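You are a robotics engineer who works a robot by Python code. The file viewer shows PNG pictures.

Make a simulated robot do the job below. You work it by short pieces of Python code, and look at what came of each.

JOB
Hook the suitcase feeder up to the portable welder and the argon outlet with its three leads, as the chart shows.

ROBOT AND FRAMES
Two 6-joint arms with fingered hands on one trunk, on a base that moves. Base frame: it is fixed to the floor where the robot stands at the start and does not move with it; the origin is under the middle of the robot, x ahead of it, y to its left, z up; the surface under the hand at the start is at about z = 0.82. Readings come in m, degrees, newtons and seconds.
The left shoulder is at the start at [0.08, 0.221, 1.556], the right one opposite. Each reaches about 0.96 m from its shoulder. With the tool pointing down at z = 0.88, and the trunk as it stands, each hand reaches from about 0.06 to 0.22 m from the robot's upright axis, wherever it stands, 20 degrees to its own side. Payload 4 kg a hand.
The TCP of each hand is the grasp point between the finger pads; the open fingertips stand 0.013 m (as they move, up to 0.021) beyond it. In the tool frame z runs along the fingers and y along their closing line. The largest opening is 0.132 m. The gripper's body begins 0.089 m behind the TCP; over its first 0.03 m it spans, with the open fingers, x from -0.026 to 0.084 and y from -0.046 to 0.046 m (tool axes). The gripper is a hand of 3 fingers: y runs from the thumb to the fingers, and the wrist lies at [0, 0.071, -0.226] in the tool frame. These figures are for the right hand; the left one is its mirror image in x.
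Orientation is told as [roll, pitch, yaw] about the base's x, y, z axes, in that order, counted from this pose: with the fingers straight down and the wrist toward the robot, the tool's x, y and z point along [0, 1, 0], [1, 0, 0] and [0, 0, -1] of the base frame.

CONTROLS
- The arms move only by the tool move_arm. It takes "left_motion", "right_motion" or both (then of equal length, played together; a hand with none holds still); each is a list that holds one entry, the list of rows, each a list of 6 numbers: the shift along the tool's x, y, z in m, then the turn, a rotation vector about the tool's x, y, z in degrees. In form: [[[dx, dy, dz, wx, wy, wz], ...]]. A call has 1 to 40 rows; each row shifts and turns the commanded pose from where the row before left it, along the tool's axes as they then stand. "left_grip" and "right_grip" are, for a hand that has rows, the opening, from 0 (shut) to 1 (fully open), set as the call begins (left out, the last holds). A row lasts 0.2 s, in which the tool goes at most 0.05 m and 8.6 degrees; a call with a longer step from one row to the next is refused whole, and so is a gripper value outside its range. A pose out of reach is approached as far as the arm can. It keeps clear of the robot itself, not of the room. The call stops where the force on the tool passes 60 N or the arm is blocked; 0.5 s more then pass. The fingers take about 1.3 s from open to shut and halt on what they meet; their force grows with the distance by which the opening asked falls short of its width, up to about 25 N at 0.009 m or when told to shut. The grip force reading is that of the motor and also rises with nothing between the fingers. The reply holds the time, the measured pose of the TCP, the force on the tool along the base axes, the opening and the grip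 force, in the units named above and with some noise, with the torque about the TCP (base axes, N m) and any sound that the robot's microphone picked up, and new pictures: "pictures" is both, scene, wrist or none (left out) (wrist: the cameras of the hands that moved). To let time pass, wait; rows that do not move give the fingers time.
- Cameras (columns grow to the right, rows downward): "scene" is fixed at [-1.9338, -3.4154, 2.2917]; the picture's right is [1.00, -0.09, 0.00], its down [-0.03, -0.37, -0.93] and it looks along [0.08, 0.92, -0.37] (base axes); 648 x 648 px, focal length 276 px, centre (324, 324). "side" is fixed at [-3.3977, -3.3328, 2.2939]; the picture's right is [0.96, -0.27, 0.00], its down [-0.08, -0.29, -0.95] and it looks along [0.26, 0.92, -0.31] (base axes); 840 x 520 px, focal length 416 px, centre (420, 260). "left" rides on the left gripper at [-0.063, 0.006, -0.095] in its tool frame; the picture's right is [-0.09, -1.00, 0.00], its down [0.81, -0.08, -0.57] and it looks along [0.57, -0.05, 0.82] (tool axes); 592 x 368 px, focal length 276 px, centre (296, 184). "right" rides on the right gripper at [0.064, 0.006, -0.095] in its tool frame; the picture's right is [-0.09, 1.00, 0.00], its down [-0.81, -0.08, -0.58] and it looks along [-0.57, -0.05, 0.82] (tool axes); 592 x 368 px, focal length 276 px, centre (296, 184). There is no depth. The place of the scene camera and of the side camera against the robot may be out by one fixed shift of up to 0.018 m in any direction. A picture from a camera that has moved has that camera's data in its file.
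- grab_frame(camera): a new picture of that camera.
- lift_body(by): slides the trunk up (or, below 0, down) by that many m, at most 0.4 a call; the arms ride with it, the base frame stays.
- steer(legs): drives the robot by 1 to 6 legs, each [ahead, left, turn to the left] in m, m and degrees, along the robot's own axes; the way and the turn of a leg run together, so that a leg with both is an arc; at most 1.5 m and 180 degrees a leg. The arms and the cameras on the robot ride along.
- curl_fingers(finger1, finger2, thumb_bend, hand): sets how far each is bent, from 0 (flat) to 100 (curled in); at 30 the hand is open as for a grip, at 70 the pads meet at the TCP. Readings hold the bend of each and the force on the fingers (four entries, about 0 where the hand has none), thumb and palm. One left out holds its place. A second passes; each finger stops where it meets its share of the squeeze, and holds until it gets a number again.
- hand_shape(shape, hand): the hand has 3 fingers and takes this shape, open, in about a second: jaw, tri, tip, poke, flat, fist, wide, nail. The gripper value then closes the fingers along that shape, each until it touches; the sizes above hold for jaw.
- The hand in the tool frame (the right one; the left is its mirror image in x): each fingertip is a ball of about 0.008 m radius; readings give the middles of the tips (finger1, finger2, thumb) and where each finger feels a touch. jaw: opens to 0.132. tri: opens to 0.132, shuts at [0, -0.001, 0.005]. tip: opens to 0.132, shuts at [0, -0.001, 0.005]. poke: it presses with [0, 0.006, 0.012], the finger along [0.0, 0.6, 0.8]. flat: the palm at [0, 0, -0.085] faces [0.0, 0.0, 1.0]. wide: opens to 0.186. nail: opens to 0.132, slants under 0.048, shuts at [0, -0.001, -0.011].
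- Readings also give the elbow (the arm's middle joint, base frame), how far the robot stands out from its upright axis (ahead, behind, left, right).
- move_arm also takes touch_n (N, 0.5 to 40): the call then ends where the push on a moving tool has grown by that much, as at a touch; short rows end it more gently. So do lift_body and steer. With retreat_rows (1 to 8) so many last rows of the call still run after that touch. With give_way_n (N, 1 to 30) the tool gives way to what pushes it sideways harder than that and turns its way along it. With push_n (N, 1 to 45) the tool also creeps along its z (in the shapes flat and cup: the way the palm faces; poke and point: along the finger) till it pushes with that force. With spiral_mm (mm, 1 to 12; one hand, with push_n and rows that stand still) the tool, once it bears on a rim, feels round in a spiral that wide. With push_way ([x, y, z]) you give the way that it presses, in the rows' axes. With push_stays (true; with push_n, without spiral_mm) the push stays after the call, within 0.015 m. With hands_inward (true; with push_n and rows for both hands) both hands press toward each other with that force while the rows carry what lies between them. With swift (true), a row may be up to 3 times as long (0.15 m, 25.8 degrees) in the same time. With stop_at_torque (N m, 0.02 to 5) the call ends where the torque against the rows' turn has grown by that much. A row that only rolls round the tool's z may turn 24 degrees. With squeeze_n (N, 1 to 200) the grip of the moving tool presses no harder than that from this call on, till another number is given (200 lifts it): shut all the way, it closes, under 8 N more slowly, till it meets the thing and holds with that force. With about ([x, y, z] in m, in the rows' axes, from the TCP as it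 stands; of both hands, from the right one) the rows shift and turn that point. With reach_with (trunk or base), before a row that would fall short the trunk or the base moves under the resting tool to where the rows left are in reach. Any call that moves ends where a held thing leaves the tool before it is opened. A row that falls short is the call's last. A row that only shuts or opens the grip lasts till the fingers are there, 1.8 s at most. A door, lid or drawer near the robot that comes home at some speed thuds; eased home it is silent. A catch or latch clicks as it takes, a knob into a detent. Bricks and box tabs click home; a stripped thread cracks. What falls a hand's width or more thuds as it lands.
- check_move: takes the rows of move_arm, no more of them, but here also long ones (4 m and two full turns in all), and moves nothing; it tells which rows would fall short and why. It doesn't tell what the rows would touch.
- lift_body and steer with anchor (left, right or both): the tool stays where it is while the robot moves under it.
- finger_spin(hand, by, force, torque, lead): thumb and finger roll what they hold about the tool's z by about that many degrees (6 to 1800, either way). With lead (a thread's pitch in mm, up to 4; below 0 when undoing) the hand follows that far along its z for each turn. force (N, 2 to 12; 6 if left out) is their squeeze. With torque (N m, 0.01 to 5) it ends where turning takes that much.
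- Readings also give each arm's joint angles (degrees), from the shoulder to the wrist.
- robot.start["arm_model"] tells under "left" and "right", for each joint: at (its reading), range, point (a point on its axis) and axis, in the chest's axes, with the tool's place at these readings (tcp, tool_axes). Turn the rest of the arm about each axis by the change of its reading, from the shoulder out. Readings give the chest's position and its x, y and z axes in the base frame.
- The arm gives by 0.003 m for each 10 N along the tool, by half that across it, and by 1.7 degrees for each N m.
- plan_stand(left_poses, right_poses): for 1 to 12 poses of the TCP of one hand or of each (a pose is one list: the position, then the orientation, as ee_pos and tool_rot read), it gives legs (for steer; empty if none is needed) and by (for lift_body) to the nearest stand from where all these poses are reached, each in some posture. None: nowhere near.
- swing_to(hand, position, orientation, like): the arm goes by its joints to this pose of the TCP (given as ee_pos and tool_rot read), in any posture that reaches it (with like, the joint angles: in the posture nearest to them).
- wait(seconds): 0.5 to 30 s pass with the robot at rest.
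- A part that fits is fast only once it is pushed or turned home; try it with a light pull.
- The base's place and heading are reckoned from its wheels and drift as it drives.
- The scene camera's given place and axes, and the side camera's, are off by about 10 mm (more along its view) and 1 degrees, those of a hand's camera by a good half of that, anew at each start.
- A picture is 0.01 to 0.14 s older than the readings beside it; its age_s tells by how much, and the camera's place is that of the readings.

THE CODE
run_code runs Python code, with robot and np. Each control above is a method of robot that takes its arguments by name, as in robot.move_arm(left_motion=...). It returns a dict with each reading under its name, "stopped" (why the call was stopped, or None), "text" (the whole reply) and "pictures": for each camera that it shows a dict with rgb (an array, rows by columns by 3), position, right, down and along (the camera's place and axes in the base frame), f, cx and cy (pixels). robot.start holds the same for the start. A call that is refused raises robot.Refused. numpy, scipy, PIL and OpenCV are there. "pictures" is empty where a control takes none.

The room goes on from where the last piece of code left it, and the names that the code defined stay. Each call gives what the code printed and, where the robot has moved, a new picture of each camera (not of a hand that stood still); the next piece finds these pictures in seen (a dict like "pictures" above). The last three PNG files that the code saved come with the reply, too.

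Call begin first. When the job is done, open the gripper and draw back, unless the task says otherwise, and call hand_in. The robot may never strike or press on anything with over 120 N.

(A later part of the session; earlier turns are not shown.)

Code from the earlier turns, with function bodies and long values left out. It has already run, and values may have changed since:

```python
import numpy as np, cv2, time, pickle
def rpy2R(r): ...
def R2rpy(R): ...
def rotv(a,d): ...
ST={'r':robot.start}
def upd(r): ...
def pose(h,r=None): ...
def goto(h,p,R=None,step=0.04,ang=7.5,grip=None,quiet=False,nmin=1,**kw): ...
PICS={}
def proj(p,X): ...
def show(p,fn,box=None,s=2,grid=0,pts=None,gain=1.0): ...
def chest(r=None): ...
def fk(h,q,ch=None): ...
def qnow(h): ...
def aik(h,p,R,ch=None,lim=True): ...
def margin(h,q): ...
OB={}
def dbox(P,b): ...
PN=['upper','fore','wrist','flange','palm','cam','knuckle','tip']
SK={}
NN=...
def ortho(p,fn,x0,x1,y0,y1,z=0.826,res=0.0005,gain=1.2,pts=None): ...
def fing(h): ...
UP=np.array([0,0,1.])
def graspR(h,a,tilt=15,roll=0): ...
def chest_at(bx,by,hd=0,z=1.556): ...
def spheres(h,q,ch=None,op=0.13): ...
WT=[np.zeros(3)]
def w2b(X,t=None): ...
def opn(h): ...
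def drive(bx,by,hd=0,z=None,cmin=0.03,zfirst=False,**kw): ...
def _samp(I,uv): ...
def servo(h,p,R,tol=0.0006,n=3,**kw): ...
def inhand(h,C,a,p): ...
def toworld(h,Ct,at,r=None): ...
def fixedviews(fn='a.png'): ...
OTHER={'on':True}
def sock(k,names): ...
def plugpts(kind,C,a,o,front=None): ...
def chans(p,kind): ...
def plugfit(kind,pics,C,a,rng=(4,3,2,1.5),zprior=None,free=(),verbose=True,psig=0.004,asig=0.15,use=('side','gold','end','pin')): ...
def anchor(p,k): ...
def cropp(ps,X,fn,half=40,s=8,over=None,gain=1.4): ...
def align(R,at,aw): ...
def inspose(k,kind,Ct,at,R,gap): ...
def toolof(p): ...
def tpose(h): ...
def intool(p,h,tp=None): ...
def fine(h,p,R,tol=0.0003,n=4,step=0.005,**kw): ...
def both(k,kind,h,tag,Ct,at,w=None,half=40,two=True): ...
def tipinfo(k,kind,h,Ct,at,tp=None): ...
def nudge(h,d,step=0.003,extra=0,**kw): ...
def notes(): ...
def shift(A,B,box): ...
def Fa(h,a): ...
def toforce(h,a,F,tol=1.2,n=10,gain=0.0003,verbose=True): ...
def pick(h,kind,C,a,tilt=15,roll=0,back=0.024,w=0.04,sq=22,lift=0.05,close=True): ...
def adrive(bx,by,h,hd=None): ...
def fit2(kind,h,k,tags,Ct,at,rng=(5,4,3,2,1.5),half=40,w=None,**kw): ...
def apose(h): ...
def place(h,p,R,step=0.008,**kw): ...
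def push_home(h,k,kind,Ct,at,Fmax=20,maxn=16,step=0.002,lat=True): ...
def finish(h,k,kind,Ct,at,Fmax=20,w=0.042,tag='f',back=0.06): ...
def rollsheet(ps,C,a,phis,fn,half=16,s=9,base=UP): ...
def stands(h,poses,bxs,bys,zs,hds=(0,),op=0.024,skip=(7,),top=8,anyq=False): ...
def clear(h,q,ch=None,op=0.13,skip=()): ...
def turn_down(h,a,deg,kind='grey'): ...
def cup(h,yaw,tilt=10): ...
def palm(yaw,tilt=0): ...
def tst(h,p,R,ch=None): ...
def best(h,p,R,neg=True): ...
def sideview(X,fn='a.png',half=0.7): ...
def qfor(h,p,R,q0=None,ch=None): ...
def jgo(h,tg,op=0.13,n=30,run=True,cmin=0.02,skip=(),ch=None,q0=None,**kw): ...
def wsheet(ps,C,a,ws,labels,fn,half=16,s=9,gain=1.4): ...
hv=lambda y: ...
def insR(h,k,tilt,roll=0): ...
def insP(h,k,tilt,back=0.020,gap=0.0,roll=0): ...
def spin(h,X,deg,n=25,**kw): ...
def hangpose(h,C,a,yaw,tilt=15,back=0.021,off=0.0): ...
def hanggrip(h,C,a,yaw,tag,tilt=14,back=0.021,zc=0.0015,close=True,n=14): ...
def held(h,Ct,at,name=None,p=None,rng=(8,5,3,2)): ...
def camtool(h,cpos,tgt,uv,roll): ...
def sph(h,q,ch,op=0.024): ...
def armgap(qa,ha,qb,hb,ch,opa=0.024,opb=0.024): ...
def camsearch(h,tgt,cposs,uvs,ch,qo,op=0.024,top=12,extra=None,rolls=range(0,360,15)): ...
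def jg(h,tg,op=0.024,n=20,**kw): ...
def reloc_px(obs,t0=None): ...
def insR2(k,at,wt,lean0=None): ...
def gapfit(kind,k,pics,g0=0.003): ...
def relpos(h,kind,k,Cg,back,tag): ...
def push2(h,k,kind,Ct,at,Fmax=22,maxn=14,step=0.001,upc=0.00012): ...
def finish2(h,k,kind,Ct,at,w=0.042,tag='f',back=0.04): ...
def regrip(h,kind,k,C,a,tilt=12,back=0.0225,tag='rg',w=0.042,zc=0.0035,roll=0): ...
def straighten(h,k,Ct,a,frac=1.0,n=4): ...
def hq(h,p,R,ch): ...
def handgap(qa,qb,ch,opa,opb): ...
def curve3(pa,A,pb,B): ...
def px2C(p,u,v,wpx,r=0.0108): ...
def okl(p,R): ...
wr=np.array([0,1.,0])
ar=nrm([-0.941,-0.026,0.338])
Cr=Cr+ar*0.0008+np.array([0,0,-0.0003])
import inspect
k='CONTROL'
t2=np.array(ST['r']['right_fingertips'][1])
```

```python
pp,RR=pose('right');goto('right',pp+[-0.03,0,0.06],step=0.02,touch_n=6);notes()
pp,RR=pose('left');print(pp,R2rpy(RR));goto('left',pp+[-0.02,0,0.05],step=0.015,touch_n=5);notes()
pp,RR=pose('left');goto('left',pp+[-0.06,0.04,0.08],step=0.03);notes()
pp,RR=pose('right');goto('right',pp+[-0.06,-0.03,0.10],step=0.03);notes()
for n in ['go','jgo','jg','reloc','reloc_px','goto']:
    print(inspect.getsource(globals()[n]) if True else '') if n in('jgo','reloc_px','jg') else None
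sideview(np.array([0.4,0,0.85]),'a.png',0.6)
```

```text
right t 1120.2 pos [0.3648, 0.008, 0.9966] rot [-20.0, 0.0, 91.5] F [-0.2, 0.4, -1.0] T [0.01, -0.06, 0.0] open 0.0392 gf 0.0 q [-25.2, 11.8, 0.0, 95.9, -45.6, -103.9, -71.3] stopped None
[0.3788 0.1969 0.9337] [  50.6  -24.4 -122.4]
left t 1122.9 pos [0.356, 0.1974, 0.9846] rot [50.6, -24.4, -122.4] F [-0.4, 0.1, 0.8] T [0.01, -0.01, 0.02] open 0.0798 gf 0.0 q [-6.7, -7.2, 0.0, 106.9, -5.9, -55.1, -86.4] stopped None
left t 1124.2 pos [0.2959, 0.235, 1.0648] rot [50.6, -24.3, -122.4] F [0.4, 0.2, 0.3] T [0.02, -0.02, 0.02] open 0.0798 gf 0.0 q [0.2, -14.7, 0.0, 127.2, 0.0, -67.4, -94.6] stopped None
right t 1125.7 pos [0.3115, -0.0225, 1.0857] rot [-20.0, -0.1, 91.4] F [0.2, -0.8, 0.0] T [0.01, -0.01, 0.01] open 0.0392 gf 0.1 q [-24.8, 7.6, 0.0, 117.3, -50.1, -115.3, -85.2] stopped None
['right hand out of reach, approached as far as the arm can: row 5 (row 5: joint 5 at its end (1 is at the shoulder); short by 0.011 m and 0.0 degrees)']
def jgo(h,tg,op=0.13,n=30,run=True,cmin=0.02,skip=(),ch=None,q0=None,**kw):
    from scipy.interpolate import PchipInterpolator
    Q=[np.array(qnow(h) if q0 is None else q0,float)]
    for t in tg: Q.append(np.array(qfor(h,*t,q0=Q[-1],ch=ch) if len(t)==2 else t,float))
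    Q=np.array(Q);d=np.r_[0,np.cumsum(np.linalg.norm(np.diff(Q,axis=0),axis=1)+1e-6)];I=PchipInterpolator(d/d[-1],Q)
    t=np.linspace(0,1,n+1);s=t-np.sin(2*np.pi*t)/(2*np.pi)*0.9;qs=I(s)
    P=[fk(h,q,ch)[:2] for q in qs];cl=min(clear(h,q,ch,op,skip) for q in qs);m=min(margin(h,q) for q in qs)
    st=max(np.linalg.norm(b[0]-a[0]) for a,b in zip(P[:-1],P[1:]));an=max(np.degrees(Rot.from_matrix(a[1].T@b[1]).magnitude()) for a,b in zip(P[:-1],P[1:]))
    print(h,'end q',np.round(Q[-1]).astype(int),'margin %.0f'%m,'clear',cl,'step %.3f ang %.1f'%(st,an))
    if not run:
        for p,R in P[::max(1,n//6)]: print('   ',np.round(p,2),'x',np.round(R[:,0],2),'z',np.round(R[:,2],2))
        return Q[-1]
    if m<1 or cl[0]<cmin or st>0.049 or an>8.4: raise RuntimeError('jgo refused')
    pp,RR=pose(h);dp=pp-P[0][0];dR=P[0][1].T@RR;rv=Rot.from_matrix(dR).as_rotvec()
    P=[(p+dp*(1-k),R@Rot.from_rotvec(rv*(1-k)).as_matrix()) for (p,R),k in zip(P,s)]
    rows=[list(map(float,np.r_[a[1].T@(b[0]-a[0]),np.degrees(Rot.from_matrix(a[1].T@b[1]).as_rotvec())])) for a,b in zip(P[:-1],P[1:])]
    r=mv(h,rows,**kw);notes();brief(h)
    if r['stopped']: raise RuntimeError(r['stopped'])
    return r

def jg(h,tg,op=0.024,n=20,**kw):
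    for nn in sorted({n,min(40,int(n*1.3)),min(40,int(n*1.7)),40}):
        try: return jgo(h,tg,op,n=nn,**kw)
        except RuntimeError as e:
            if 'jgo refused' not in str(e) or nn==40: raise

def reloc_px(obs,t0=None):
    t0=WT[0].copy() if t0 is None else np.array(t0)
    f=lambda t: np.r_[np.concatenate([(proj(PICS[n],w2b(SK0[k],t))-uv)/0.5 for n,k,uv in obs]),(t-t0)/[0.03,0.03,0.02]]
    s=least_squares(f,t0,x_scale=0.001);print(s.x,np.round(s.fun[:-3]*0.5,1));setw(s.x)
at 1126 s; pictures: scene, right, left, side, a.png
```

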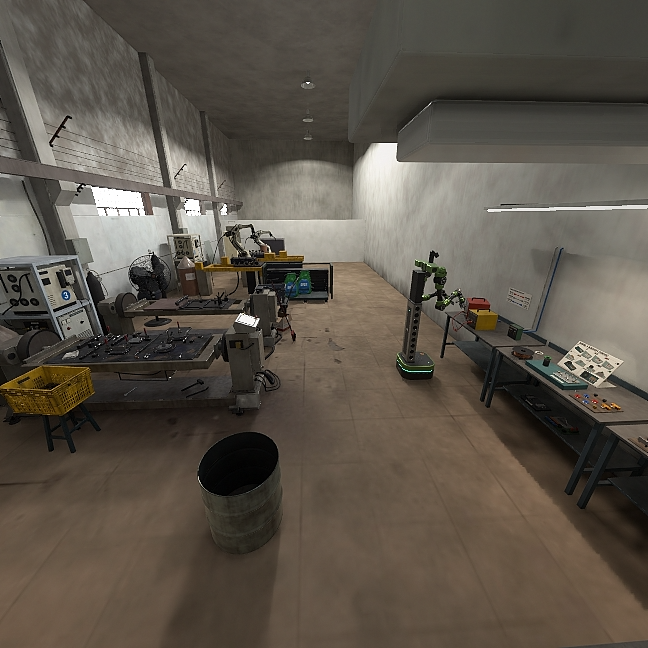

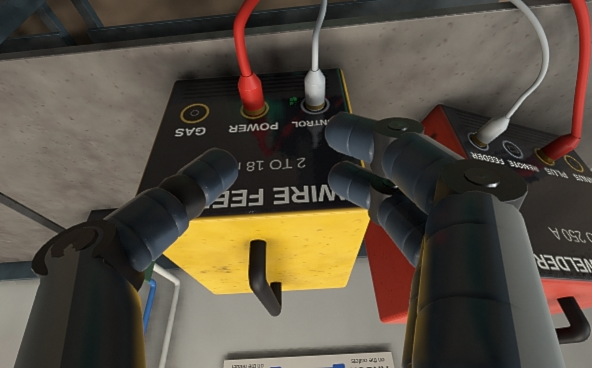

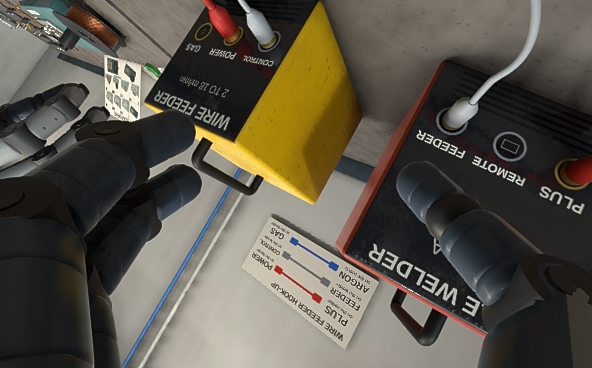

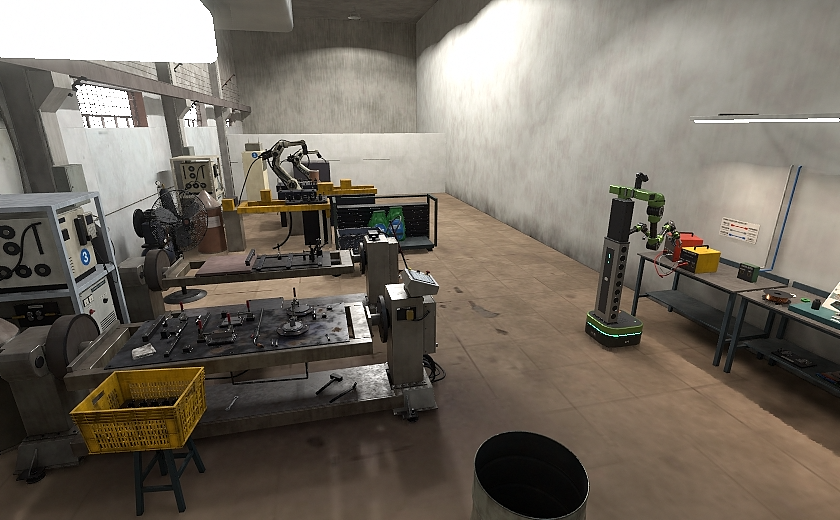

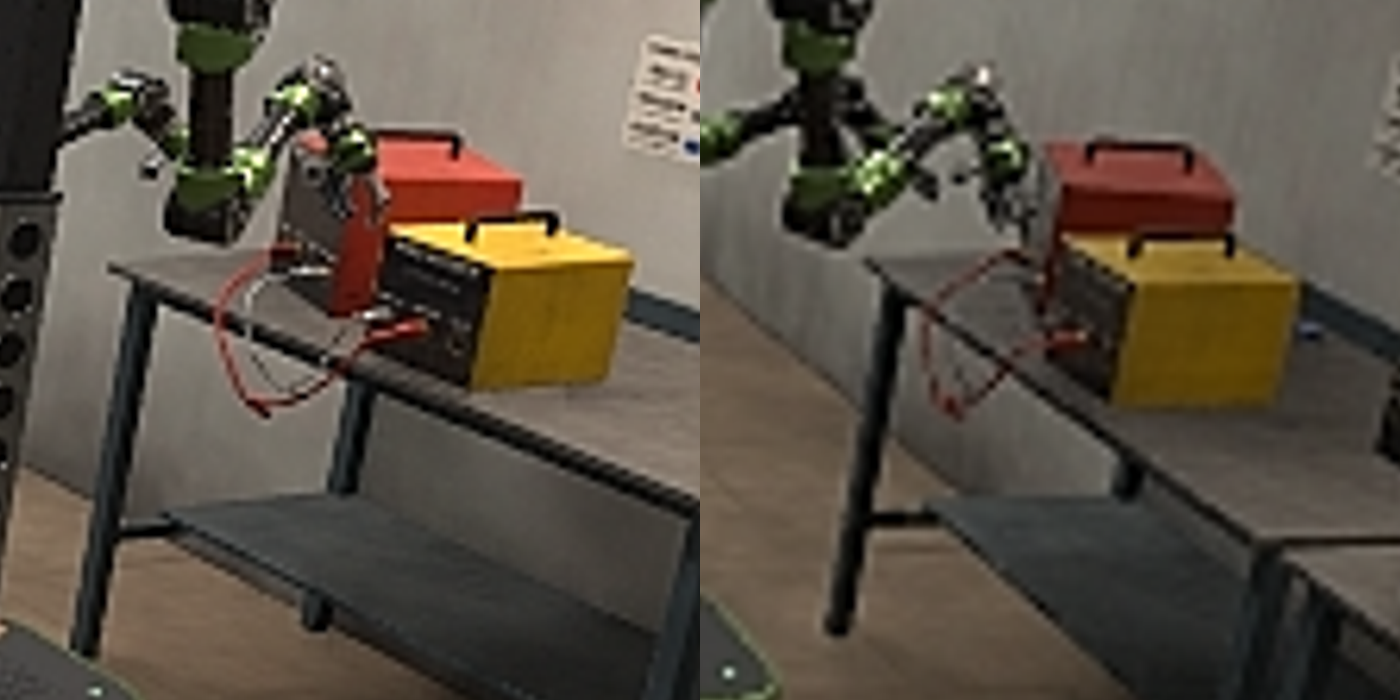

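```python
A0=w2b(np.array([0.925,0.05,0.832]));B0=w2b(np.array([0.962,0.045,0.832]));print(A0,B0,SK['ARGON'],SK['GAS'],NN['ARGON'])
print(ST['r']['robot x, y, heading'],chest()[0])
a0=rotv(UP,np.degrees(WT[0][2]))@np.array([0,-1,0.])
OTHER['on']=False
for h in('right','left'):
  for tilt in (12,):
    R=graspR(h,a0,tilt);print(h,tilt,R2rpy(R))
    stands(h,[(A0,R),(A0+[0,0,0.1],R)],[0.18,0.22,0.25],[-0.4,-0.3,-0.2,-0.1,0,0.1,0.2],[1.42,1.47,1.52,1.57],hds=(0,),op=0.04,top=6,anyq=True)
OTHER['on']=True
for n in PICS:
    pass
print(list(PICS)[:80])
```

```text
[0.9256 0.1065 0.832 ] [0.9628 0.1035 0.832 ] [ 0.7522 -0.4068  0.8954] [ 0.4363 -0.1387  0.8949] [-0.9999 -0.017   0.    ]
[-0.2052, 0.0983, 0.3] [-0.2025  0.1007  1.5005]
right 12 [-12.       0.       3.0993]
left 12 [  12.       -0.     -176.9007]
['o1', 'chart1', 'top1', 'top2', 'top3', 'front1', 'weld1', 'wl0', 'wl1', 'wl2', 'wl3', 'wl4', 'fr0', 'fr2', 'fr3', 'fr4', 'gr4', 'gr0', 'gr1', 'gr2', 'gr3', 'gp1', 'sh_tri', 'sh_tip', 'sh_jaw', 'rl1', 'pa1', 'h0', 'h1', 'h2', 't4', 'r1', 'r2', 'r3', 'r4', 'r5', 'l0', 'l1', 'r6', 'l2', 'r7', 'l3', '_0', '_1', '_2', 'i1o', 'i1x', 'i2o', 'i2x', 'i3o', 'i3x', 'i4o', 'i4x', 'z0', 'z0x', 'z1', 'z1x', '_3', 'd1', 'd1x', 't5', 'r8', 'r9', 'r10', 'w1', 'w1x', 'w2', 'w2x', 'j1o', 'j1x', 'j2o', 'j2x', 'd2', 'd2x', 'v1', 'v2', 'rl2', 't6', 'ga1', '_']
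at 1126 s; pictures: none, as the robot has not moved
```

```python
for n in ['top1','top2','top3','t4','t5','t6']:
    p=PICS[n];print(n,p['position'],proj(p,np.array([0.94,0.04,0.832])),p['state']['robot x, y, heading'])
ortho(PICS['top2'],'a.png',0.7,1.06,-0.15,0.45,z=0.83,res=0.0005)
ortho(PICS['top1'],'b.png',0.7,1.06,-0.15,0.45,z=0.83,res=0.0005)
OTHER['on']=False
R=graspR('right',a0,12)
for bx,by,z in [(0.24,-0.2,1.48),(0.24,0,1.48),(0.24,0.1,1.48),(0.24,0.2,1.5)]:
    ch=chest_at(bx,by,0,z)
    for h in('right','left'):
      for tl in (0,12):
        for q in aik(h,A0,graspR(h,a0,tl),ch): print(bx,by,z,h,tl,np.round(q).astype(int),round(margin(h,q)),clear(h,q,ch,0.04,(7,)))
OTHER['on']=True
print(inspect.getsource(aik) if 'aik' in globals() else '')
```

```text
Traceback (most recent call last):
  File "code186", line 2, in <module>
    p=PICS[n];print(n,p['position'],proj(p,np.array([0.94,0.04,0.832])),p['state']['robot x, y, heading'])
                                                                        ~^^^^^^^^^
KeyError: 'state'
at 1126 s; pictures: none, as the robot has not moved
```

```python
for n in ['top1','top2','top3','t4','t5','t6']:
    p=PICS[n];print(n,p['position'],proj(p,np.array([0.94,0.04,0.832])))
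ortho(PICS['top2'],'a.png',0.7,1.06,-0.15,0.45,z=0.83,res=0.0005)
ortho(PICS['top3'],'b.png',0.7,1.06,-0.15,0.45,z=0.83,res=0.0005)
ortho(PICS['t4'],'c.png',0.7,1.06,-0.15,0.45,z=0.83,res=0.0005)
OTHER['on']=False
for bx,by,z in [(0.24,-0.2,1.48),(0.24,0,1.48),(0.24,0.1,1.48),(0.24,0.2,1.5)]:
    ch=chest_at(bx,by,0,z)
    for h in('right','left'):
      for tl in (0,12):
        for q in aik(h,A0,graspR(h,a0,tl),ch): print(bx,by,z,h,tl,np.round(q).astype(int),round(margin(h,q)),clear(h,q,ch,0.04,(7,)))
OTHER['on']=True
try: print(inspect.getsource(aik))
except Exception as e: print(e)
print([j['range'] for j in robot.start['arm_model']['right']['joints']] if 'joints' in robot.start['arm_model']['right'] else robot.start['arm_model']['right'])
```

```text
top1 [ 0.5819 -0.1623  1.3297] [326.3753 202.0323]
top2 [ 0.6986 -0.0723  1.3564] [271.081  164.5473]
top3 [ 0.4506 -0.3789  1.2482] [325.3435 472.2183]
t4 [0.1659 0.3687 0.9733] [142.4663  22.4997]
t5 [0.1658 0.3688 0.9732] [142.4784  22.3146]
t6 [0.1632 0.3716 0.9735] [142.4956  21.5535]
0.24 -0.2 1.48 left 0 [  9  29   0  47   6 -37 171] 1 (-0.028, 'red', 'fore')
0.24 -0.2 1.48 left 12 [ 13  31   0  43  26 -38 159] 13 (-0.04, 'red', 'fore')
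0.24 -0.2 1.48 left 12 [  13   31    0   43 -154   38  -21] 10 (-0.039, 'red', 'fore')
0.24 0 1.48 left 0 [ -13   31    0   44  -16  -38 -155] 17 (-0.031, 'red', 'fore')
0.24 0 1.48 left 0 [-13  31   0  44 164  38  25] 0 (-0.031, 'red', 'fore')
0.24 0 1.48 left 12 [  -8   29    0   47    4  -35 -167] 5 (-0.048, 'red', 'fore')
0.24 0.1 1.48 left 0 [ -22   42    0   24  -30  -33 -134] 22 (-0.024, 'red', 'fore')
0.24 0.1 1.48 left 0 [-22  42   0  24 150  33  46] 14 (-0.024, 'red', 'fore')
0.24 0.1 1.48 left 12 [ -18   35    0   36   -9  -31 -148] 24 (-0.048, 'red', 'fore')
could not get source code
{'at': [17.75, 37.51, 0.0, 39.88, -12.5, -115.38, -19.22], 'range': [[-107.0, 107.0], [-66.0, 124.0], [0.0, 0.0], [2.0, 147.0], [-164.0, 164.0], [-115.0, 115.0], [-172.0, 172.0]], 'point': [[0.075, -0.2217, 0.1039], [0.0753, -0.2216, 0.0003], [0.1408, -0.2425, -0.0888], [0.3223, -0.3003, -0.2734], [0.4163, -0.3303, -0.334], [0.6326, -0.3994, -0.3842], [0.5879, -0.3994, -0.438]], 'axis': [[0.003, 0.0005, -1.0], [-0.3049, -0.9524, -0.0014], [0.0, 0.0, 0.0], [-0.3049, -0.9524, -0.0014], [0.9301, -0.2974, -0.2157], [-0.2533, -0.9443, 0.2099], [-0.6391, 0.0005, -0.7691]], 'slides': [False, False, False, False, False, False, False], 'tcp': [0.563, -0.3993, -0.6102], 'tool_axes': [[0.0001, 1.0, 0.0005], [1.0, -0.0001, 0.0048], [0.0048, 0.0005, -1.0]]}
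at 1126 s; pictures: a.png, b.png, c.png
```

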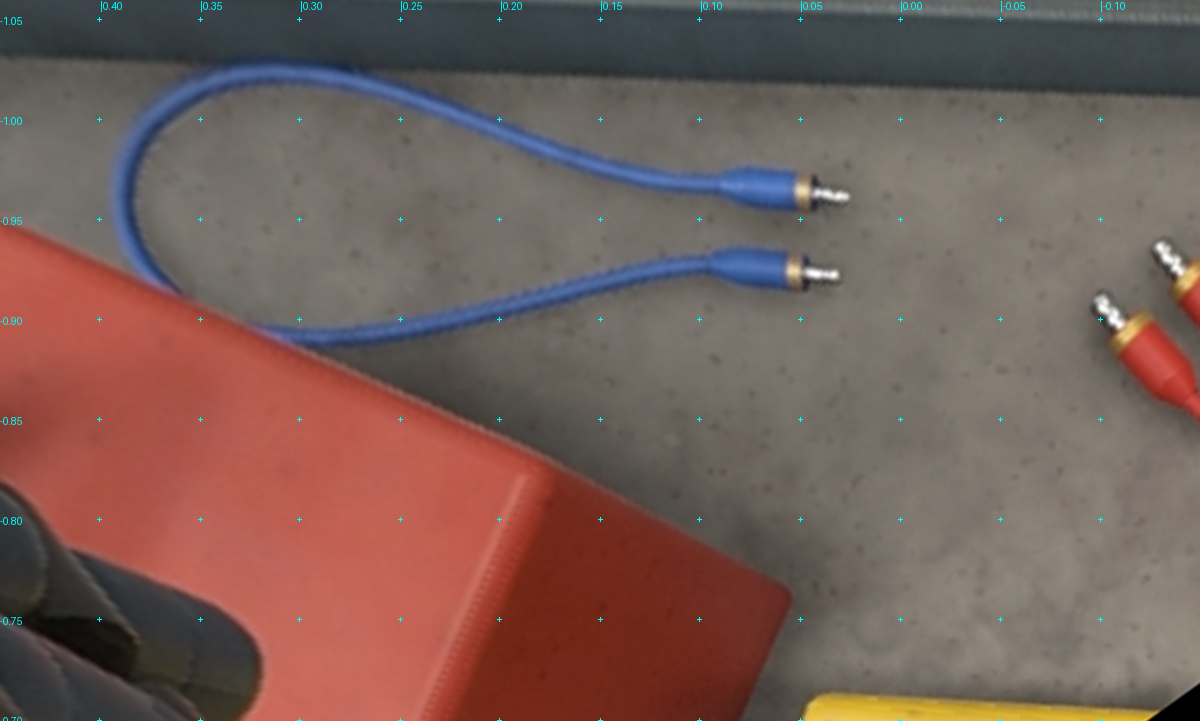

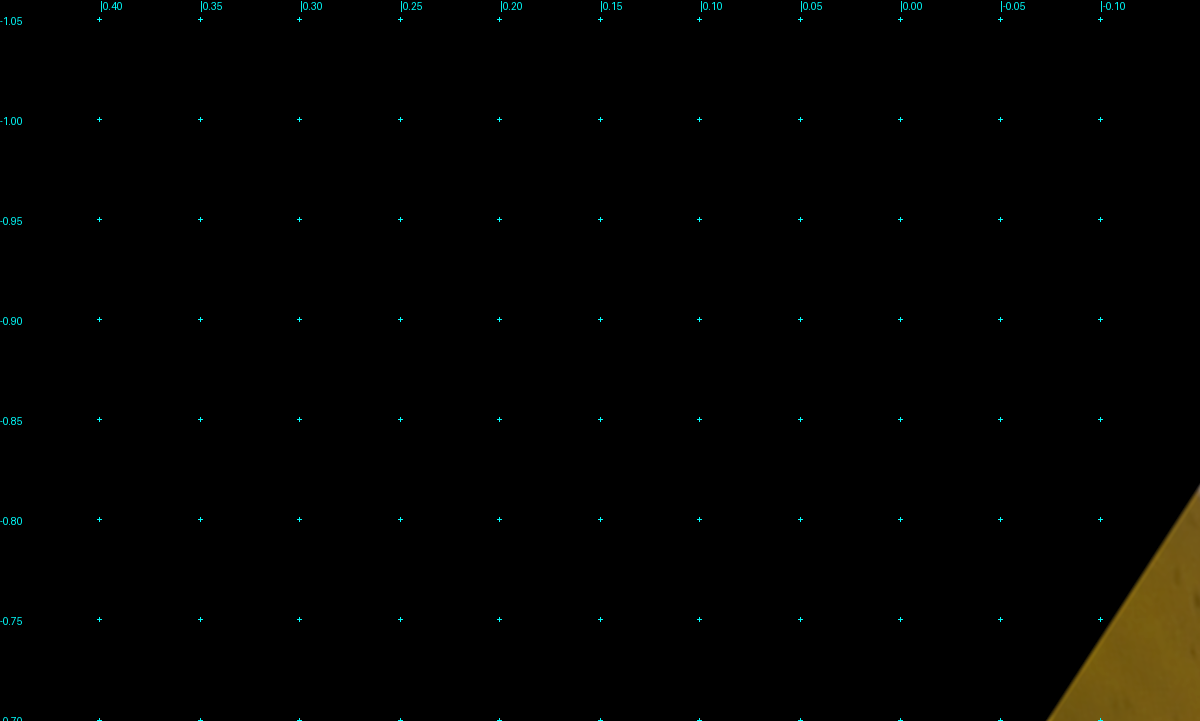

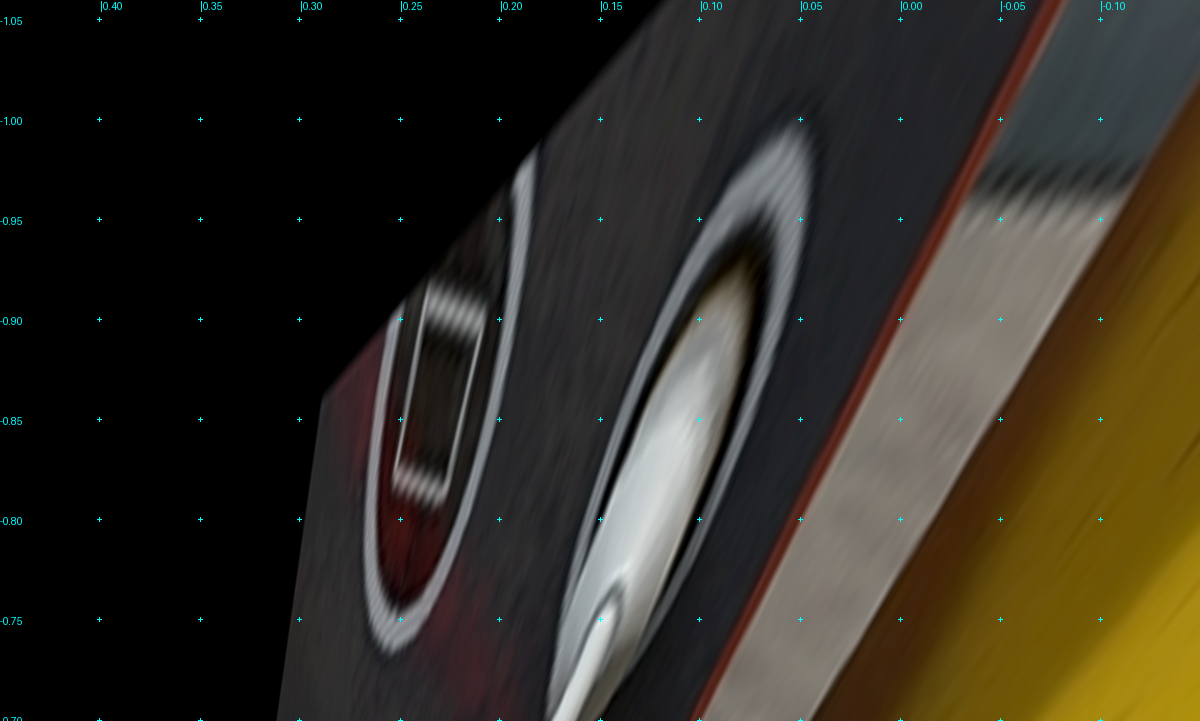

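```python
A0=w2b(np.array([0.925,0.069,0.832]));B0=w2b(np.array([0.965,0.064,0.832]));print(A0,B0)
a0=rotv(UP,np.degrees(WT[0][2])-4)@np.array([0,-1,0.])
def gR(h,a,tilt,roll,rev=False):
    return graspR(h,-np.array(a),-tilt,-roll) if rev else graspR(h,a,tilt,roll)
OTHER['on']=False
for h,rev in(('right',True),('left',False),('right',False),('left',True)):
  for tilt in (-12,0,10):
   for roll in (-12,0,12):
    R=gR(h,a0,tilt,roll,rev);print('##',h,rev,tilt,roll,np.round(R2rpy(R)),'z',np.round(R[:,2],2))
    stands(h,[(A0,R),(A0+[0,0,0.05],R)],[0.20,0.24],[-0.27,-0.15,0],[1.44,1.5,1.56],hds=(-20,0,20),op=0.04,top=2,anyq=False)
OTHER['on']=True
```

```text
[0.9246 0.1254 0.832 ] [0.9648 0.1226 0.832 ]
## right True -12 -12 [-12. -12. 179.] z [-0.2   0.21 -0.96]
(24, (0.2, 0, 1.44, 20), (0.026, 'table', 'knuckle'), [[-5, 46, 0, 26, -6, -42, -145], [-5, 40, 0, 45, -5, -56, -147]])
(15, (0.24, 0, 1.5, 20), (0.026, 'table', 'knuckle'), [[-7, 44, 0, 17, -9, -32, -141], [-7, 34, 0, 45, -6, -50, -144]])
## right True -12 0 [-12.   0. 179.] z [ 0.    0.21 -0.98]
(6, (0.24, 0, 1.5, 20), (0.003, 'red', 'fore'), [[-9, 29, 0, 43, -20, -34, -133], [-9, 25, 0, 58, -15, -45, -138]])
## right True -12 12 [-12.  12. 179.] z [ 0.21  0.2  -0.96]
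## right True 0 -12 [  0. -12. 179.] z [-0.21  0.   -0.98]
(6, (0.24, 0, 1.44, 20), (0.003, 'red', 'fore'), [[-11, 40, 0, 38, -18, -55, -141], [-11, 37, 0, 52, -16, -65, -145]])
## right True 0 0 [  0.   0. 179.] z [ 0.  0. -1.]
## right True 0 12 [  0.  12. 179.] z [ 0.21 -0.   -0.98]
## right True 10 -12 [ 10. -12. 179.] z [-0.21 -0.17 -0.96]
## right True 10 0 [ 10.   0. 179.] z [-0.   -0.17 -0.98]
## right True 10 12 [ 10.  12. 179.] z [ 0.2  -0.18 -0.96]
## left False -12 -12 [-12. -12. 179.] z [-0.2   0.21 -0.96]
(16, (0.24, -0.27, 1.5, -20), (0.013, 'red', 'fore'), [[38, 30, 0, 44, 0, -44, 155], [38, 26, 0, 59, 0, -55, 156]])
(8, (0.2, -0.27, 1.44, -20), (0.004, 'red', 'fore'), [[37, 34, 0, 47, -1, -51, 157], [37, 32, 0, 59, -1, -61, 157]])
## left False -12 0 [-12.   0. 179.] z [ 0.    0.21 -0.98]
## left False -12 12 [-12.  12. 179.] z [ 0.21  0.2  -0.96]
## left False 0 -12 [  0. -12. 179.] z [-0.21  0.   -0.98]
(7, (0.24, -0.15, 1.56, -20), (0.018, 'red', 'fore'), [[30, 35, 0, 24, 10, -32, 162], [30, 26, 0, 49, 7, -48, 165]])
(6, (0.24, -0.27, 1.5, -20), (0.003, 'red', 'fore'), [[43, 34, 0, 37, 15, -46, 149], [43, 30, 0, 54, 13, -58, 152]])
## left False 0 0 [  0.   0. 179.] z [-0. -0. -1.]
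## left False 0 12 [  0.  12. 179.] z [ 0.21 -0.   -0.98]
## left False 10 -12 [ 10. -12. 179.] z [-0.21 -0.17 -0.96]
(14, (0.24, -0.27, 1.5, -20), (0.007, 'red', 'fore'), [[46, 42, 0, 21, 28, -45, 141], [46, 34, 0, 46, 23, -60, 149]])
## left False 10 0 [ 10.   0. 179.] z [-0.   -0.17 -0.98]
## left False 10 12 [ 10.  12. 179.] z [ 0.2  -0.18 -0.96]
## right False -12 -12 [12. 12. -1.] z [-0.2   0.21 -0.96]
## right False -12 0 [12.  0. -1.] z [ 0.    0.21 -0.98]
## right False -12 12 [ 12. -12.  -1.] z [ 0.21  0.2  -0.96]
(10, (0.24, 0, 1.44, 20), (0.026, 'table', 'knuckle'), [[-5, 51, 0, 16, 20, -89, 16], [-5, 41, 0, 43, 21, -105, 22]])
## right False 0 -12 [ 0. 12. -1.] z [-0.21  0.   -0.98]
## right False 0 0 [ 0.  0. -1.] z [-0. -0. -1.]
## right False 0 12 [  0. -12.  -1.] z [ 0.21 -0.   -0.98]
## right False 10 -12 [-10.  12.  -1.] z [-0.21 -0.17 -0.96]
## right False 10 0 [-10.   0.  -1.] z [-0.   -0.17 -0.98]
## right False 10 12 [-10. -12.  -1.] z [ 0.2  -0.18 -0.96]
## left True -12 -12 [12. 12. -1.] z [-0.2   0.21 -0.96]
## left True -12 0 [12.  0. -1.] z [ 0.    0.21 -0.98]
## left True -12 12 [ 12. -12.  -1.] z [ 0.21  0.2  -0.96]
(6, (0.24, -0.15, 1.5, -20), (0.025, 'red', 'fore'), [[25, 36, 0, 32, -12, -96, 1], [25, 31, 0, 51, -13, -109, -1]])
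(5, (0.24, 0, 1.5, -20), (0.026, 'table', 'knuckle'), [[9, 40, 0, 25, -4, -95, 16], [9, 33, 0, 48, -5, -110, 15]])
## left True 0 -12 [ 0. 12. -1.] z [-0.21  0.   -0.98]
## left True 0 0 [ 0.  0. -1.] z [ 0.  0. -1.]
## left True 0 12 [  0. -12.  -1.] z [ 0.21 -0.   -0.98]
(5, (0.24, -0.15, 1.5, -20), (0.023, 'red', 'fore'), [[29, 38, 0, 31, -5, -96, -10], [29, 32, 0, 50, -5, -110, -11]])
(4, (0.24, 0, 1.5, -20), (0.015, 'red', 'fore'), [[14, 36, 0, 34, 2, -98, 5], [14, 31, 0, 52, 3, -111, 5]])
## left True 10 -12 [-10.  12.  -1.] z [-0.21 -0.17 -0.96]
## left True 10 0 [-10.   0.  -1.] z [-0.   -0.17 -0.98]
## left True 10 12 [-10. -12.  -1.] z [ 0.2  -0.18 -0.96]
(6, (0.24, -0.15, 1.5, -20), (0.024, 'wall', 'wrist'), [[33, 45, 0, 16, 1, -91, -19], [33, 34, 0, 45, 1, -109, -19]])
(5, (0.24, 0, 1.5, -20), (0.007, 'red', 'fore'), [[18, 36, 0, 33, 8, -98, -4], [18, 31, 0, 51, 9, -110, -3]])
at 1126 s; pictures: none, as the robot has not moved
```

```python
OTHER['on']=False
def baseclear(bx,by,hd):
    # corners of the base (rounded) against shelf and legs
    Rz=rotv(UP,hd);P=np.array([[0.235,0.2,0.25],[0.2,0.26,0.25],[0.235,-0.2,0.25],[0.2,-0.26,0.25],[0.235,0,0.25]])@Rz.T+[bx,by,0]
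    return dbox(P,OB['shelf']).min()
res=[]
for tilt in (-15,-10):
 for roll in (-6,0):
  R=gR('right',a0,tilt,roll,True)
  for bx in (0.16,0.19,0.22):
   for by in (-0.2,-0.12,-0.04,0.04):
    for z in (1.40,1.45,1.50,1.55):
     for hd in (10,20,30,40):
        ch=chest_at(bx,by,hd,z);w=99;cl=(9,);qs=[]
        for p in (A0,B0,A0+[0,0,0.05]):
            S=[q for q in aik('right',p,R,ch) if q[5]<0]
            if not S: w=-9;break
            q=max(S,key=lambda q:margin('right',q));c=clear('right',q,ch,0.035,(7,6));cl=min(cl,c);w=min(w,margin('right',q),c[0]*700);qs.append(np.round(q).astype(int).tolist())
        if w>0: res.append((round(w,1),tilt,roll,(bx,by,z,hd),cl,round(baseclear(bx,by,hd),3),qs[:2]))
OTHER['on']=True
res.sort(key=lambda t:-t[0]);print(PN)
for r_ in res[:25]: print(r_)
```

```text
['upper', 'fore', 'wrist', 'flange', 'palm', 'cam', 'knuckle', 'tip']
(11.2, -15, 0, (0.22, -0.12, 1.5, 40), (0.016, 'yelh', 'fore'), np.float64(0.016), [[4, 28, 0, 44, -24, -34, -123], [7, 40, 0, 23, -28, -24, -119]])
(10.5, -15, -6, (0.22, 0.04, 1.5, 30), (0.015, 'red', 'fore'), np.float64(0.023), [[9, 23, 0, 53, -2, -40, -151], [11, 33, 0, 37, 0, -34, -154]])
(10.5, -15, -6, (0.22, 0.04, 1.55, 40), (0.015, 'red', 'fore'), np.float64(0.007), [[22, 21, 0, 48, 1, -33, -155], [24, 32, 0, 30, 3, -25, -159]])
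(9.8, -15, -6, (0.22, -0.04, 1.5, 40), (0.014, 'yelh', 'fore'), np.float64(0.011), [[13, 23, 0, 54, -7, -41, -142], [16, 31, 0, 40, -6, -35, -145]])
(8.4, -15, 0, (0.22, -0.04, 1.5, 30), (0.012, 'red', 'fore'), np.float64(0.027), [[0, 27, 0, 46, -17, -33, -133], [2, 38, 0, 26, -19, -24, -132]])
(8.4, -10, -6, (0.22, -0.04, 1.5, 40), (0.012, 'red', 'fore'), np.float64(0.011), [[12, 25, 0, 52, -13, -43, -140], [14, 34, 0, 37, -13, -37, -141]])
(7.0, -15, -6, (0.16, 0.04, 1.45, 30), (0.01, 'red', 'fore'), np.float64(0.083), [[11, 33, 0, 46, 0, -43, -154], [13, 49, 0, 17, 2, -29, -157]])
(6.3, -15, -6, (0.22, 0.04, 1.5, 40), (0.009, 'red', 'fore'), np.float64(0.007), [[22, 17, 0, 63, 0, -44, -155], [24, 24, 0, 52, 2, -40, -158]])
(6.3, -15, 0, (0.19, -0.04, 1.5, 40), (0.009, 'red', 'fore'), np.float64(0.041), [[14, 25, 0, 50, -12, -34, -140], [16, 34, 0, 33, -12, -26, -141]])
(5.6, -15, -6, (0.19, 0.04, 1.5, 40), (0.008, 'red', 'fore'), np.float64(0.037), [[23, 22, 0, 55, 1, -41, -157], [25, 32, 0, 40, 3, -35, -160]])
(4.2, -15, 0, (0.22, 0.04, 1.5, 20), (0.006, 'red', 'fore'), np.float64(0.04), [[-3, 28, 0, 45, -9, -31, -144], [-1, 42, 0, 18, -11, -19, -143]])
(4.2, -10, -6, (0.16, -0.04, 1.45, 40), (0.006, 'red', 'fore'), np.float64(0.071), [[14, 33, 0, 46, -11, -46, -144], [16, 47, 0, 21, -12, -34, -144]])
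(3.5, -10, -6, (0.22, 0.04, 1.55, 40), (0.005, 'red', 'fore'), np.float64(0.007), [[20, 22, 0, 47, -8, -35, -150], [22, 33, 0, 28, -8, -27, -151]])
(2.8, -15, 0, (0.19, 0.04, 1.5, 30), (0.004, 'red', 'fore'), np.float64(0.053), [[10, 25, 0, 49, -5, -32, -150], [11, 37, 0, 30, -4, -24, -152]])
(2.8, -15, 0, (0.22, 0.04, 1.5, 30), (0.004, 'red', 'fore'), np.float64(0.023), [[8, 19, 0, 58, -6, -36, -148], [10, 28, 0, 45, -5, -31, -151]])
(2.8, -10, -6, (0.22, -0.12, 1.45, 40), (0.004, 'yelh', 'fore'), np.float64(0.016), [[4, 31, 0, 51, -17, -50, -132], [7, 40, 0, 35, -18, -43, -132]])
(2.1, -15, -6, (0.16, -0.04, 1.45, 40), (0.003, 'yelh', 'upper'), np.float64(0.071), [[16, 32, 0, 49, -5, -44, -147], [18, 43, 0, 27, -4, -34, -148]])
(2.1, -15, 0, (0.22, 0.04, 1.55, 40), (0.003, 'red', 'fore'), np.float64(0.007), [[21, 17, 0, 53, -4, -28, -152], [23, 26, 0, 39, -2, -23, -155]])
(1.4, -15, 0, (0.22, 0.04, 1.5, 40), (0.002, 'red', 'fore'), np.float64(0.007), [[21, 13, 0, 67, -3, -38, -153], [23, 20, 0, 57, -1, -35, -156]])
(1.4, -10, -6, (0.22, 0.04, 1.5, 30), (0.002, 'red', 'fore'), np.float64(0.023), [[7, 25, 0, 52, -9, -42, -148], [9, 35, 0, 35, -8, -35, -149]])
(0.7, -15, 0, (0.19, 0.04, 1.5, 40), (0.001, 'red', 'fore'), np.float64(0.037), [[22, 18, 0, 60, -2, -36, -155], [24, 26, 0, 47, 0, -32, -158]])
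(0.7, -15, 0, (0.22, -0.04, 1.5, 40), (0.001, 'yelh', 'fore'), np.float64(0.011), [[12, 19, 0, 59, -13, -37, -138], [14, 27, 0, 47, -12, -32, -141]])
at 1126 s; pictures: none, as the robot has not moved
```

```python
OTHER['on']=False
res=[]
for tilt in (-20,-15):
 for roll in (-10,-5,0):
  R=gR('right',a0,tilt,roll,True)
  for bx in (0.16,0.19,0.21):
   for by in (-0.15,-0.08,0.0):
    for z in (1.42,1.46,1.50):
     for hd in (15,25,35):
        ch=chest_at(bx,by,hd,z);w=99;cl=(9,);qs=[]
        for p in (A0,A0+[0,-0.02,0.06]):
            S=[q for q in aik('right',p,R,ch) if q[5]<0]
            if not S: w=-9;break
            q=max(S,key=lambda q:margin('right',q));c=clear('right',q,ch,0.035,(7,6));cl=min(cl,c);w=min(w,margin('right',q),c[0]*700);qs.append(np.round(q).astype(int).tolist())
        if w>0: res.append((round(w,1),tilt,roll,(bx,by,z,hd),cl,round(float(baseclear(bx,by,hd)),3),qs[:1]))
OTHER['on']=True
res.sort(key=lambda t:-t[0])
for tl in(-20,-15):
  for ro in(-10,-5,0):
    for r_ in [x for x in res if x[1]==tl and x[2]==ro][:4]: print(r_)
S=spheres('right',qnow('right'),None,0.035)
print([(PN[int(s[4])],round(s[3],3)) for s in S])
```

```text
(25.9, -20, -10, (0.21, -0.08, 1.5, 35), (0.037, 'yelh', 'fore'), 0.032, [[7, 37, 0, 29, -2, -32, -140]])
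(np.float64(20.7), -20, -10, (0.21, 0.0, 1.5, 25), (0.038, 'yelh', 'fore'), 0.043, [[2, 38, 0, 27, 4, -31, -150]])
(np.float64(20.0), -20, -10, (0.21, -0.15, 1.46, 35), (0.031, 'yelh', 'fore'), 0.036, [[1, 45, 0, 22, -9, -33, -130]])
(np.float64(17.3), -20, -10, (0.19, 0.0, 1.5, 35), (0.031, 'yelh', 'fore'), 0.048, [[15, 32, 0, 39, 6, -36, -154]])
(23.1, -20, -5, (0.19, -0.08, 1.5, 35), (0.033, 'yelh', 'fore'), 0.052, [[7, 38, 0, 26, -7, -25, -137]])
(np.float64(20.3), -20, -5, (0.19, 0.0, 1.5, 25), (0.034, 'red', 'fore'), 0.063, [[2, 40, 0, 22, 1, -23, -149]])
(18.2, -20, -5, (0.21, 0.0, 1.5, 25), (0.026, 'yelh', 'fore'), 0.043, [[1, 32, 0, 37, 0, -30, -147]])
(16.8, -20, -5, (0.21, -0.08, 1.5, 35), (0.024, 'yelh', 'fore'), 0.032, [[6, 32, 0, 38, -7, -31, -137]])
(16.1, -20, 0, (0.19, -0.08, 1.5, 35), (0.023, 'yelh', 'fore'), 0.052, [[6, 33, 0, 35, -14, -25, -132]])
(15.4, -20, 0, (0.19, 0.0, 1.5, 25), (0.022, 'red', 'fore'), 0.063, [[1, 34, 0, 34, -4, -24, -145]])
(13.3, -20, 0, (0.16, 0.0, 1.5, 35), (0.019, 'red', 'fore'), 0.078, [[15, 31, 0, 39, 1, -26, -152]])
(10.5, -20, 0, (0.19, 0.0, 1.46, 15), (0.015, 'yelh', 'fore'), 0.084, [[-10, 41, 0, 27, -6, -25, -143]])
(np.float64(21.7), -15, -10, (0.21, -0.08, 1.5, 35), (0.043, 'red', 'fore'), 0.032, [[5, 41, 0, 24, -10, -32, -136]])
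(np.float64(20.0), -15, -10, (0.21, 0.0, 1.5, 25), (0.036, 'red', 'fore'), 0.043, [[1, 41, 0, 22, -4, -31, -145]])
(18.9, -15, -10, (0.19, 0.0, 1.46, 25), (0.027, 'red', 'fore'), 0.063, [[1, 40, 0, 33, -3, -40, -147]])
(18.2, -15, -10, (0.19, 0.0, 1.5, 35), (0.026, 'red', 'fore'), 0.048, [[13, 33, 0, 37, -1, -38, -150]])
(18.9, -15, -5, (0.21, -0.08, 1.5, 35), (0.027, 'red', 'fore'), 0.032, [[4, 34, 0, 35, -15, -33, -132]])
(16.8, -15, -5, (0.16, -0.08, 1.46, 35), (0.024, 'yelh', 'fore'), 0.082, [[6, 44, 0, 24, -12, -32, -136]])
(np.float64(16.4), -15, -5, (0.19, -0.08, 1.5, 35), (0.029, 'red', 'fore'), 0.052, [[5, 43, 0, 18, -17, -26, -130]])
(16.1, -15, -5, (0.21, -0.15, 1.46, 35), (0.023, 'yelh', 'fore'), 0.036, [[-2, 42, 0, 28, -20, -36, -124]])
(13.3, -15, 0, (0.19, -0.15, 1.46, 35), (0.019, 'red', 'fore'), 0.056, [[-2, 44, 0, 23, -29, -30, -116]])
(10.5, -15, 0, (0.19, -0.08, 1.46, 25), (0.015, 'red', 'fore'), 0.067, [[-7, 44, 0, 24, -23, -28, -125]])
(9.8, -15, 0, (0.19, -0.08, 1.5, 35), (0.014, 'red', 'fore'), 0.052, [[4, 35, 0, 32, -22, -28, -127]])
(9.8, -15, 0, (0.21, -0.08, 1.5, 35), (0.014, 'red', 'fore'), 0.032, [[3, 30, 0, 42, -21, -32, -128]])
[('upper', np.float64(0.065)), ('upper', np.float64(0.065)), ('upper', np.float64(0.065)), ('upper', np.float64(0.065)), ('upper', np.float64(0.065)), ('upper', np.float64(0.065)), ('fore', np.float64(0.055)), ('fore', np.float64(0.055)), ('fore', np.float64(0.055)), ('fore', np.float64(0.055)), ('fore', np.float64(0.055)), ('fore', np.float64(0.055)), ('fore', np.float64(0.055)), ('wrist', np.float64(0.065)), ('flange', np.float64(0.05)), ('flange', np.float64(0.045)), ('palm', np.float64(0.028)), ('palm', np.float64(0.028)), ('cam', np.float64(0.025)), ('cam', np.float64(0.025)), ('tip', np.float64(0.008)), ('knuckle',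 np.float64(0.013)), ('tip', np.float64(0.008)), ('knuckle', np.float64(0.013)), ('tip', np.float64(0.008)), ('knuckle', np.float64(0.013))]
at 1126 s; pictures: none, as the robot has not moved
```

```python
bx,by,_=ST['r']['robot x, y, heading']
OTHER['on']=True
qL=jgo('left',[(np.array([bx+0.08,by+0.65,1.05]),rpy2R([0,0,-25]))],op=0.08,run=False)
qR=jgo('right',[[0,-5,0,100,-5,-65,-140]],op=0.04,run=False)
ch=chest_at(0.19,-0.03,28,1.57)
print(fk('right',qR,ch)[0],clear('right',qR,ch,0.04),fk('left',qL,ch)[0])
Rb=gR('right',a0,-15,-7,True)
OTHER['on']=False
for z in(1.57,1.53,1.49):
  ch=chest_at(0.19,-0.03,28,z)
  for dz in (0.3,0.2,0.1,0.05,0):
    for q in aik('right',A0+[0,0,dz],Rb,ch):
        if q[5]<0: print(z,dz,np.round(q).astype(int),round(margin('right',q)),clear('right',q,ch,0.035,(7,6)))
OTHER['on']=True
```

```text
left end q [  80    8    0  113  -40 -104 -121] margin 11 clear (0.071, 'column', 'upper') step 0.049 ang 6.5
    [0.29 0.24 1.06] x [ 0.71 -0.07  0.7 ] z [ 0.51 -0.63 -0.58]
    [0.3  0.27 1.06] x [ 0.73 -0.06  0.69] z [ 0.53 -0.58 -0.61]
    [0.3  0.39 1.04] x [0.8  0.03 0.59] z [ 0.56 -0.36 -0.74]
    [0.21 0.6  1.03] x [0.86 0.33 0.39] z [ 0.43 -0.05 -0.9 ]
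    [0.03 0.72 1.03] x [0.7  0.7  0.16] z [ 0.16  0.07 -0.98]
    [-0.09  0.75  1.05] x [0.49 0.87 0.03] z [ 0.03  0.02 -1.  ]
    [-0.13  0.75  1.05] x [ 0.42  0.91 -0.  ] z [-0.  0. -1.]
right end q [   0   -5    0  100   -5  -65 -140] margin -0 clear (0.051, 'redloop', 'tip') step 0.014 ang 4.1
    [ 0.31 -0.02  1.09] x [-0.94 -0.02 -0.35] z [ 0.35  0.01 -0.94]
    [ 0.31 -0.02  1.08] x [-0.95 -0.07 -0.32] z [ 0.32  0.03 -0.95]
    [ 0.31 -0.03  1.04] x [-0.94 -0.26 -0.23] z [ 0.21  0.09 -0.97]
    [ 0.3  -0.05  0.98] x [-0.83 -0.54 -0.15] z [ 0.05  0.19 -0.98]
    [ 0.28 -0.07  0.92] x [-0.67 -0.72 -0.18] z [-0.03  0.28 -0.96]
    [ 0.28 -0.08  0.9 ] x [-0.58 -0.78 -0.24] z [-0.04  0.32 -0.95]
    [ 0.27 -0.08  0.89] x [-0.56 -0.79 -0.25] z [-0.04  0.33 -0.94]
[0.6996 0.0337 0.9585] (-0.036, 'yel', 'knuckle') [-0.0362  0.5825  1.1198]
1.57 0.3 [   2   34    0   75   -5  -74 -147] 25 (0.056, 'wall', 'palm')
1.57 0.2 [   2   32    0   61   -5  -58 -145] 27 (0.056, 'wall', 'palm')
1.57 0.1 [   2   38    0   33   -7  -37 -142] 30 (0.056, 'wall', 'palm')
1.53 0.3 [   2   35    0   79   -4  -79 -147] 25 (0.056, 'wall', 'palm')
1.53 0.2 [   2   32    0   68   -5  -65 -146] 26 (0.056, 'wall', 'palm')
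1.53 0.1 [   2   34    0   48   -6  -47 -144] 28 (0.056, 'wall', 'palm')
1.53 0.05 [   2   40    0   28   -8  -33 -141] 26 (0.048, 'red', 'fore')
1.49 0.3 [   2   38    0   82   -4  -85 -147] 25 (0.056, 'wall', 'palm')
1.49 0.2 [   2   33    0   73   -5  -71 -146] 26 (0.056, 'wall', 'palm')
1.49 0.1 [   2   32    0   58   -5  -55 -145] 27 (0.054, 'yelh', 'upper')
1.49 0.05 [   2   35    0   45   -6  -45 -143] 29 (0.041, 'red', 'fore')
1.49 0 [   2   49    0    8  -12  -22 -137] 6 (0.034, 'red', 'fore')
1.49 0 [   2   45    0   17  -10  -27 -139] 15 (0.032, 'red', 'fore')
at 1126 s; pictures: none, as the robot has not moved
```

```python
r=upd(robot.lift_body(by=0.065));print(r['stopped'],chest()[0])
bx,by,_=ST['r']['robot x, y, heading']
jg('left',[(np.array([bx+0.08,by+0.65,1.12]),rpy2R([0,0,-25]))],op=0.08,n=32)
chS=chest_at(0.185,-0.03,27,1.565)
qc=[q for q in aik('right',np.array([0.80,-0.03,1.24]),Rb,chS) if q[5]<0];print(np.round(qc))
pp,RR=pose('right');goto('right',pp+[0,0,-0.0],rotv(np.array([0,1,0]),-12)@RR,step=0.02);notes()
jgo('right',[qc[0]],op=0.04,run=False)
```

```text
None [-0.2038  0.1005  1.5664]
left end q [  80    8    0  113  -40 -105 -121] margin 10 clear (0.071, 'column', 'upper') step 0.046 ang 6.1
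left t 1133.9 pos [-0.1251, 0.751, 1.121] rot [0.2, 0.0, -25.3] F [0.1, 0.0, -0.6] T [0.02, 0.02, 0.02] open 0.0798 gf 0.0 q [80.4, 8.0, 0.0, 113.6, -39.4, -104.2, -122.0] stopped None
[[  12.   20.    0.  120.    3. -105. -157.]]
right t 1135.5 pos [0.3116, -0.0211, 1.151] rot [-32.0, 0.2, 91.3] F [-0.3, 0.1, 0.1] T [-0.04, 0.01, 0.03] open 0.0392 gf 0.0 q [-27.7, 0.9, 0.0, 121.7, -52.5, -106.8, -74.8] stopped None
right end q [  12   20    0  120    3 -105 -157] margin 8 clear (0.103, 'column', 'upper') step 0.014 ang 4.3
    [ 0.31 -0.02  1.15] x [-0.85 -0.02 -0.53] z [ 0.53  0.01 -0.85]
    [ 0.31 -0.02  1.15] x [-0.87 -0.05 -0.5 ] z [ 0.5   0.03 -0.87]
    [ 0.32 -0.03  1.16] x [-0.91 -0.16 -0.38] z [ 0.36  0.14 -0.92]
    [ 0.33 -0.06  1.18] x [-0.87 -0.42 -0.27] z [ 0.16  0.27 -0.95]
    [ 0.34 -0.12  1.21] x [-0.68 -0.69 -0.26] z [ 0.04  0.31 -0.95]
    [ 0.34 -0.16  1.23] x [-0.52 -0.81 -0.26] z [ 0.02  0.29 -0.96]
    [ 0.34 -0.17  1.24] x [-0.47 -0.84 -0.26] z [ 0.01  0.28 -0.96]
at 1136 s; pictures: scene, right, left, side
```

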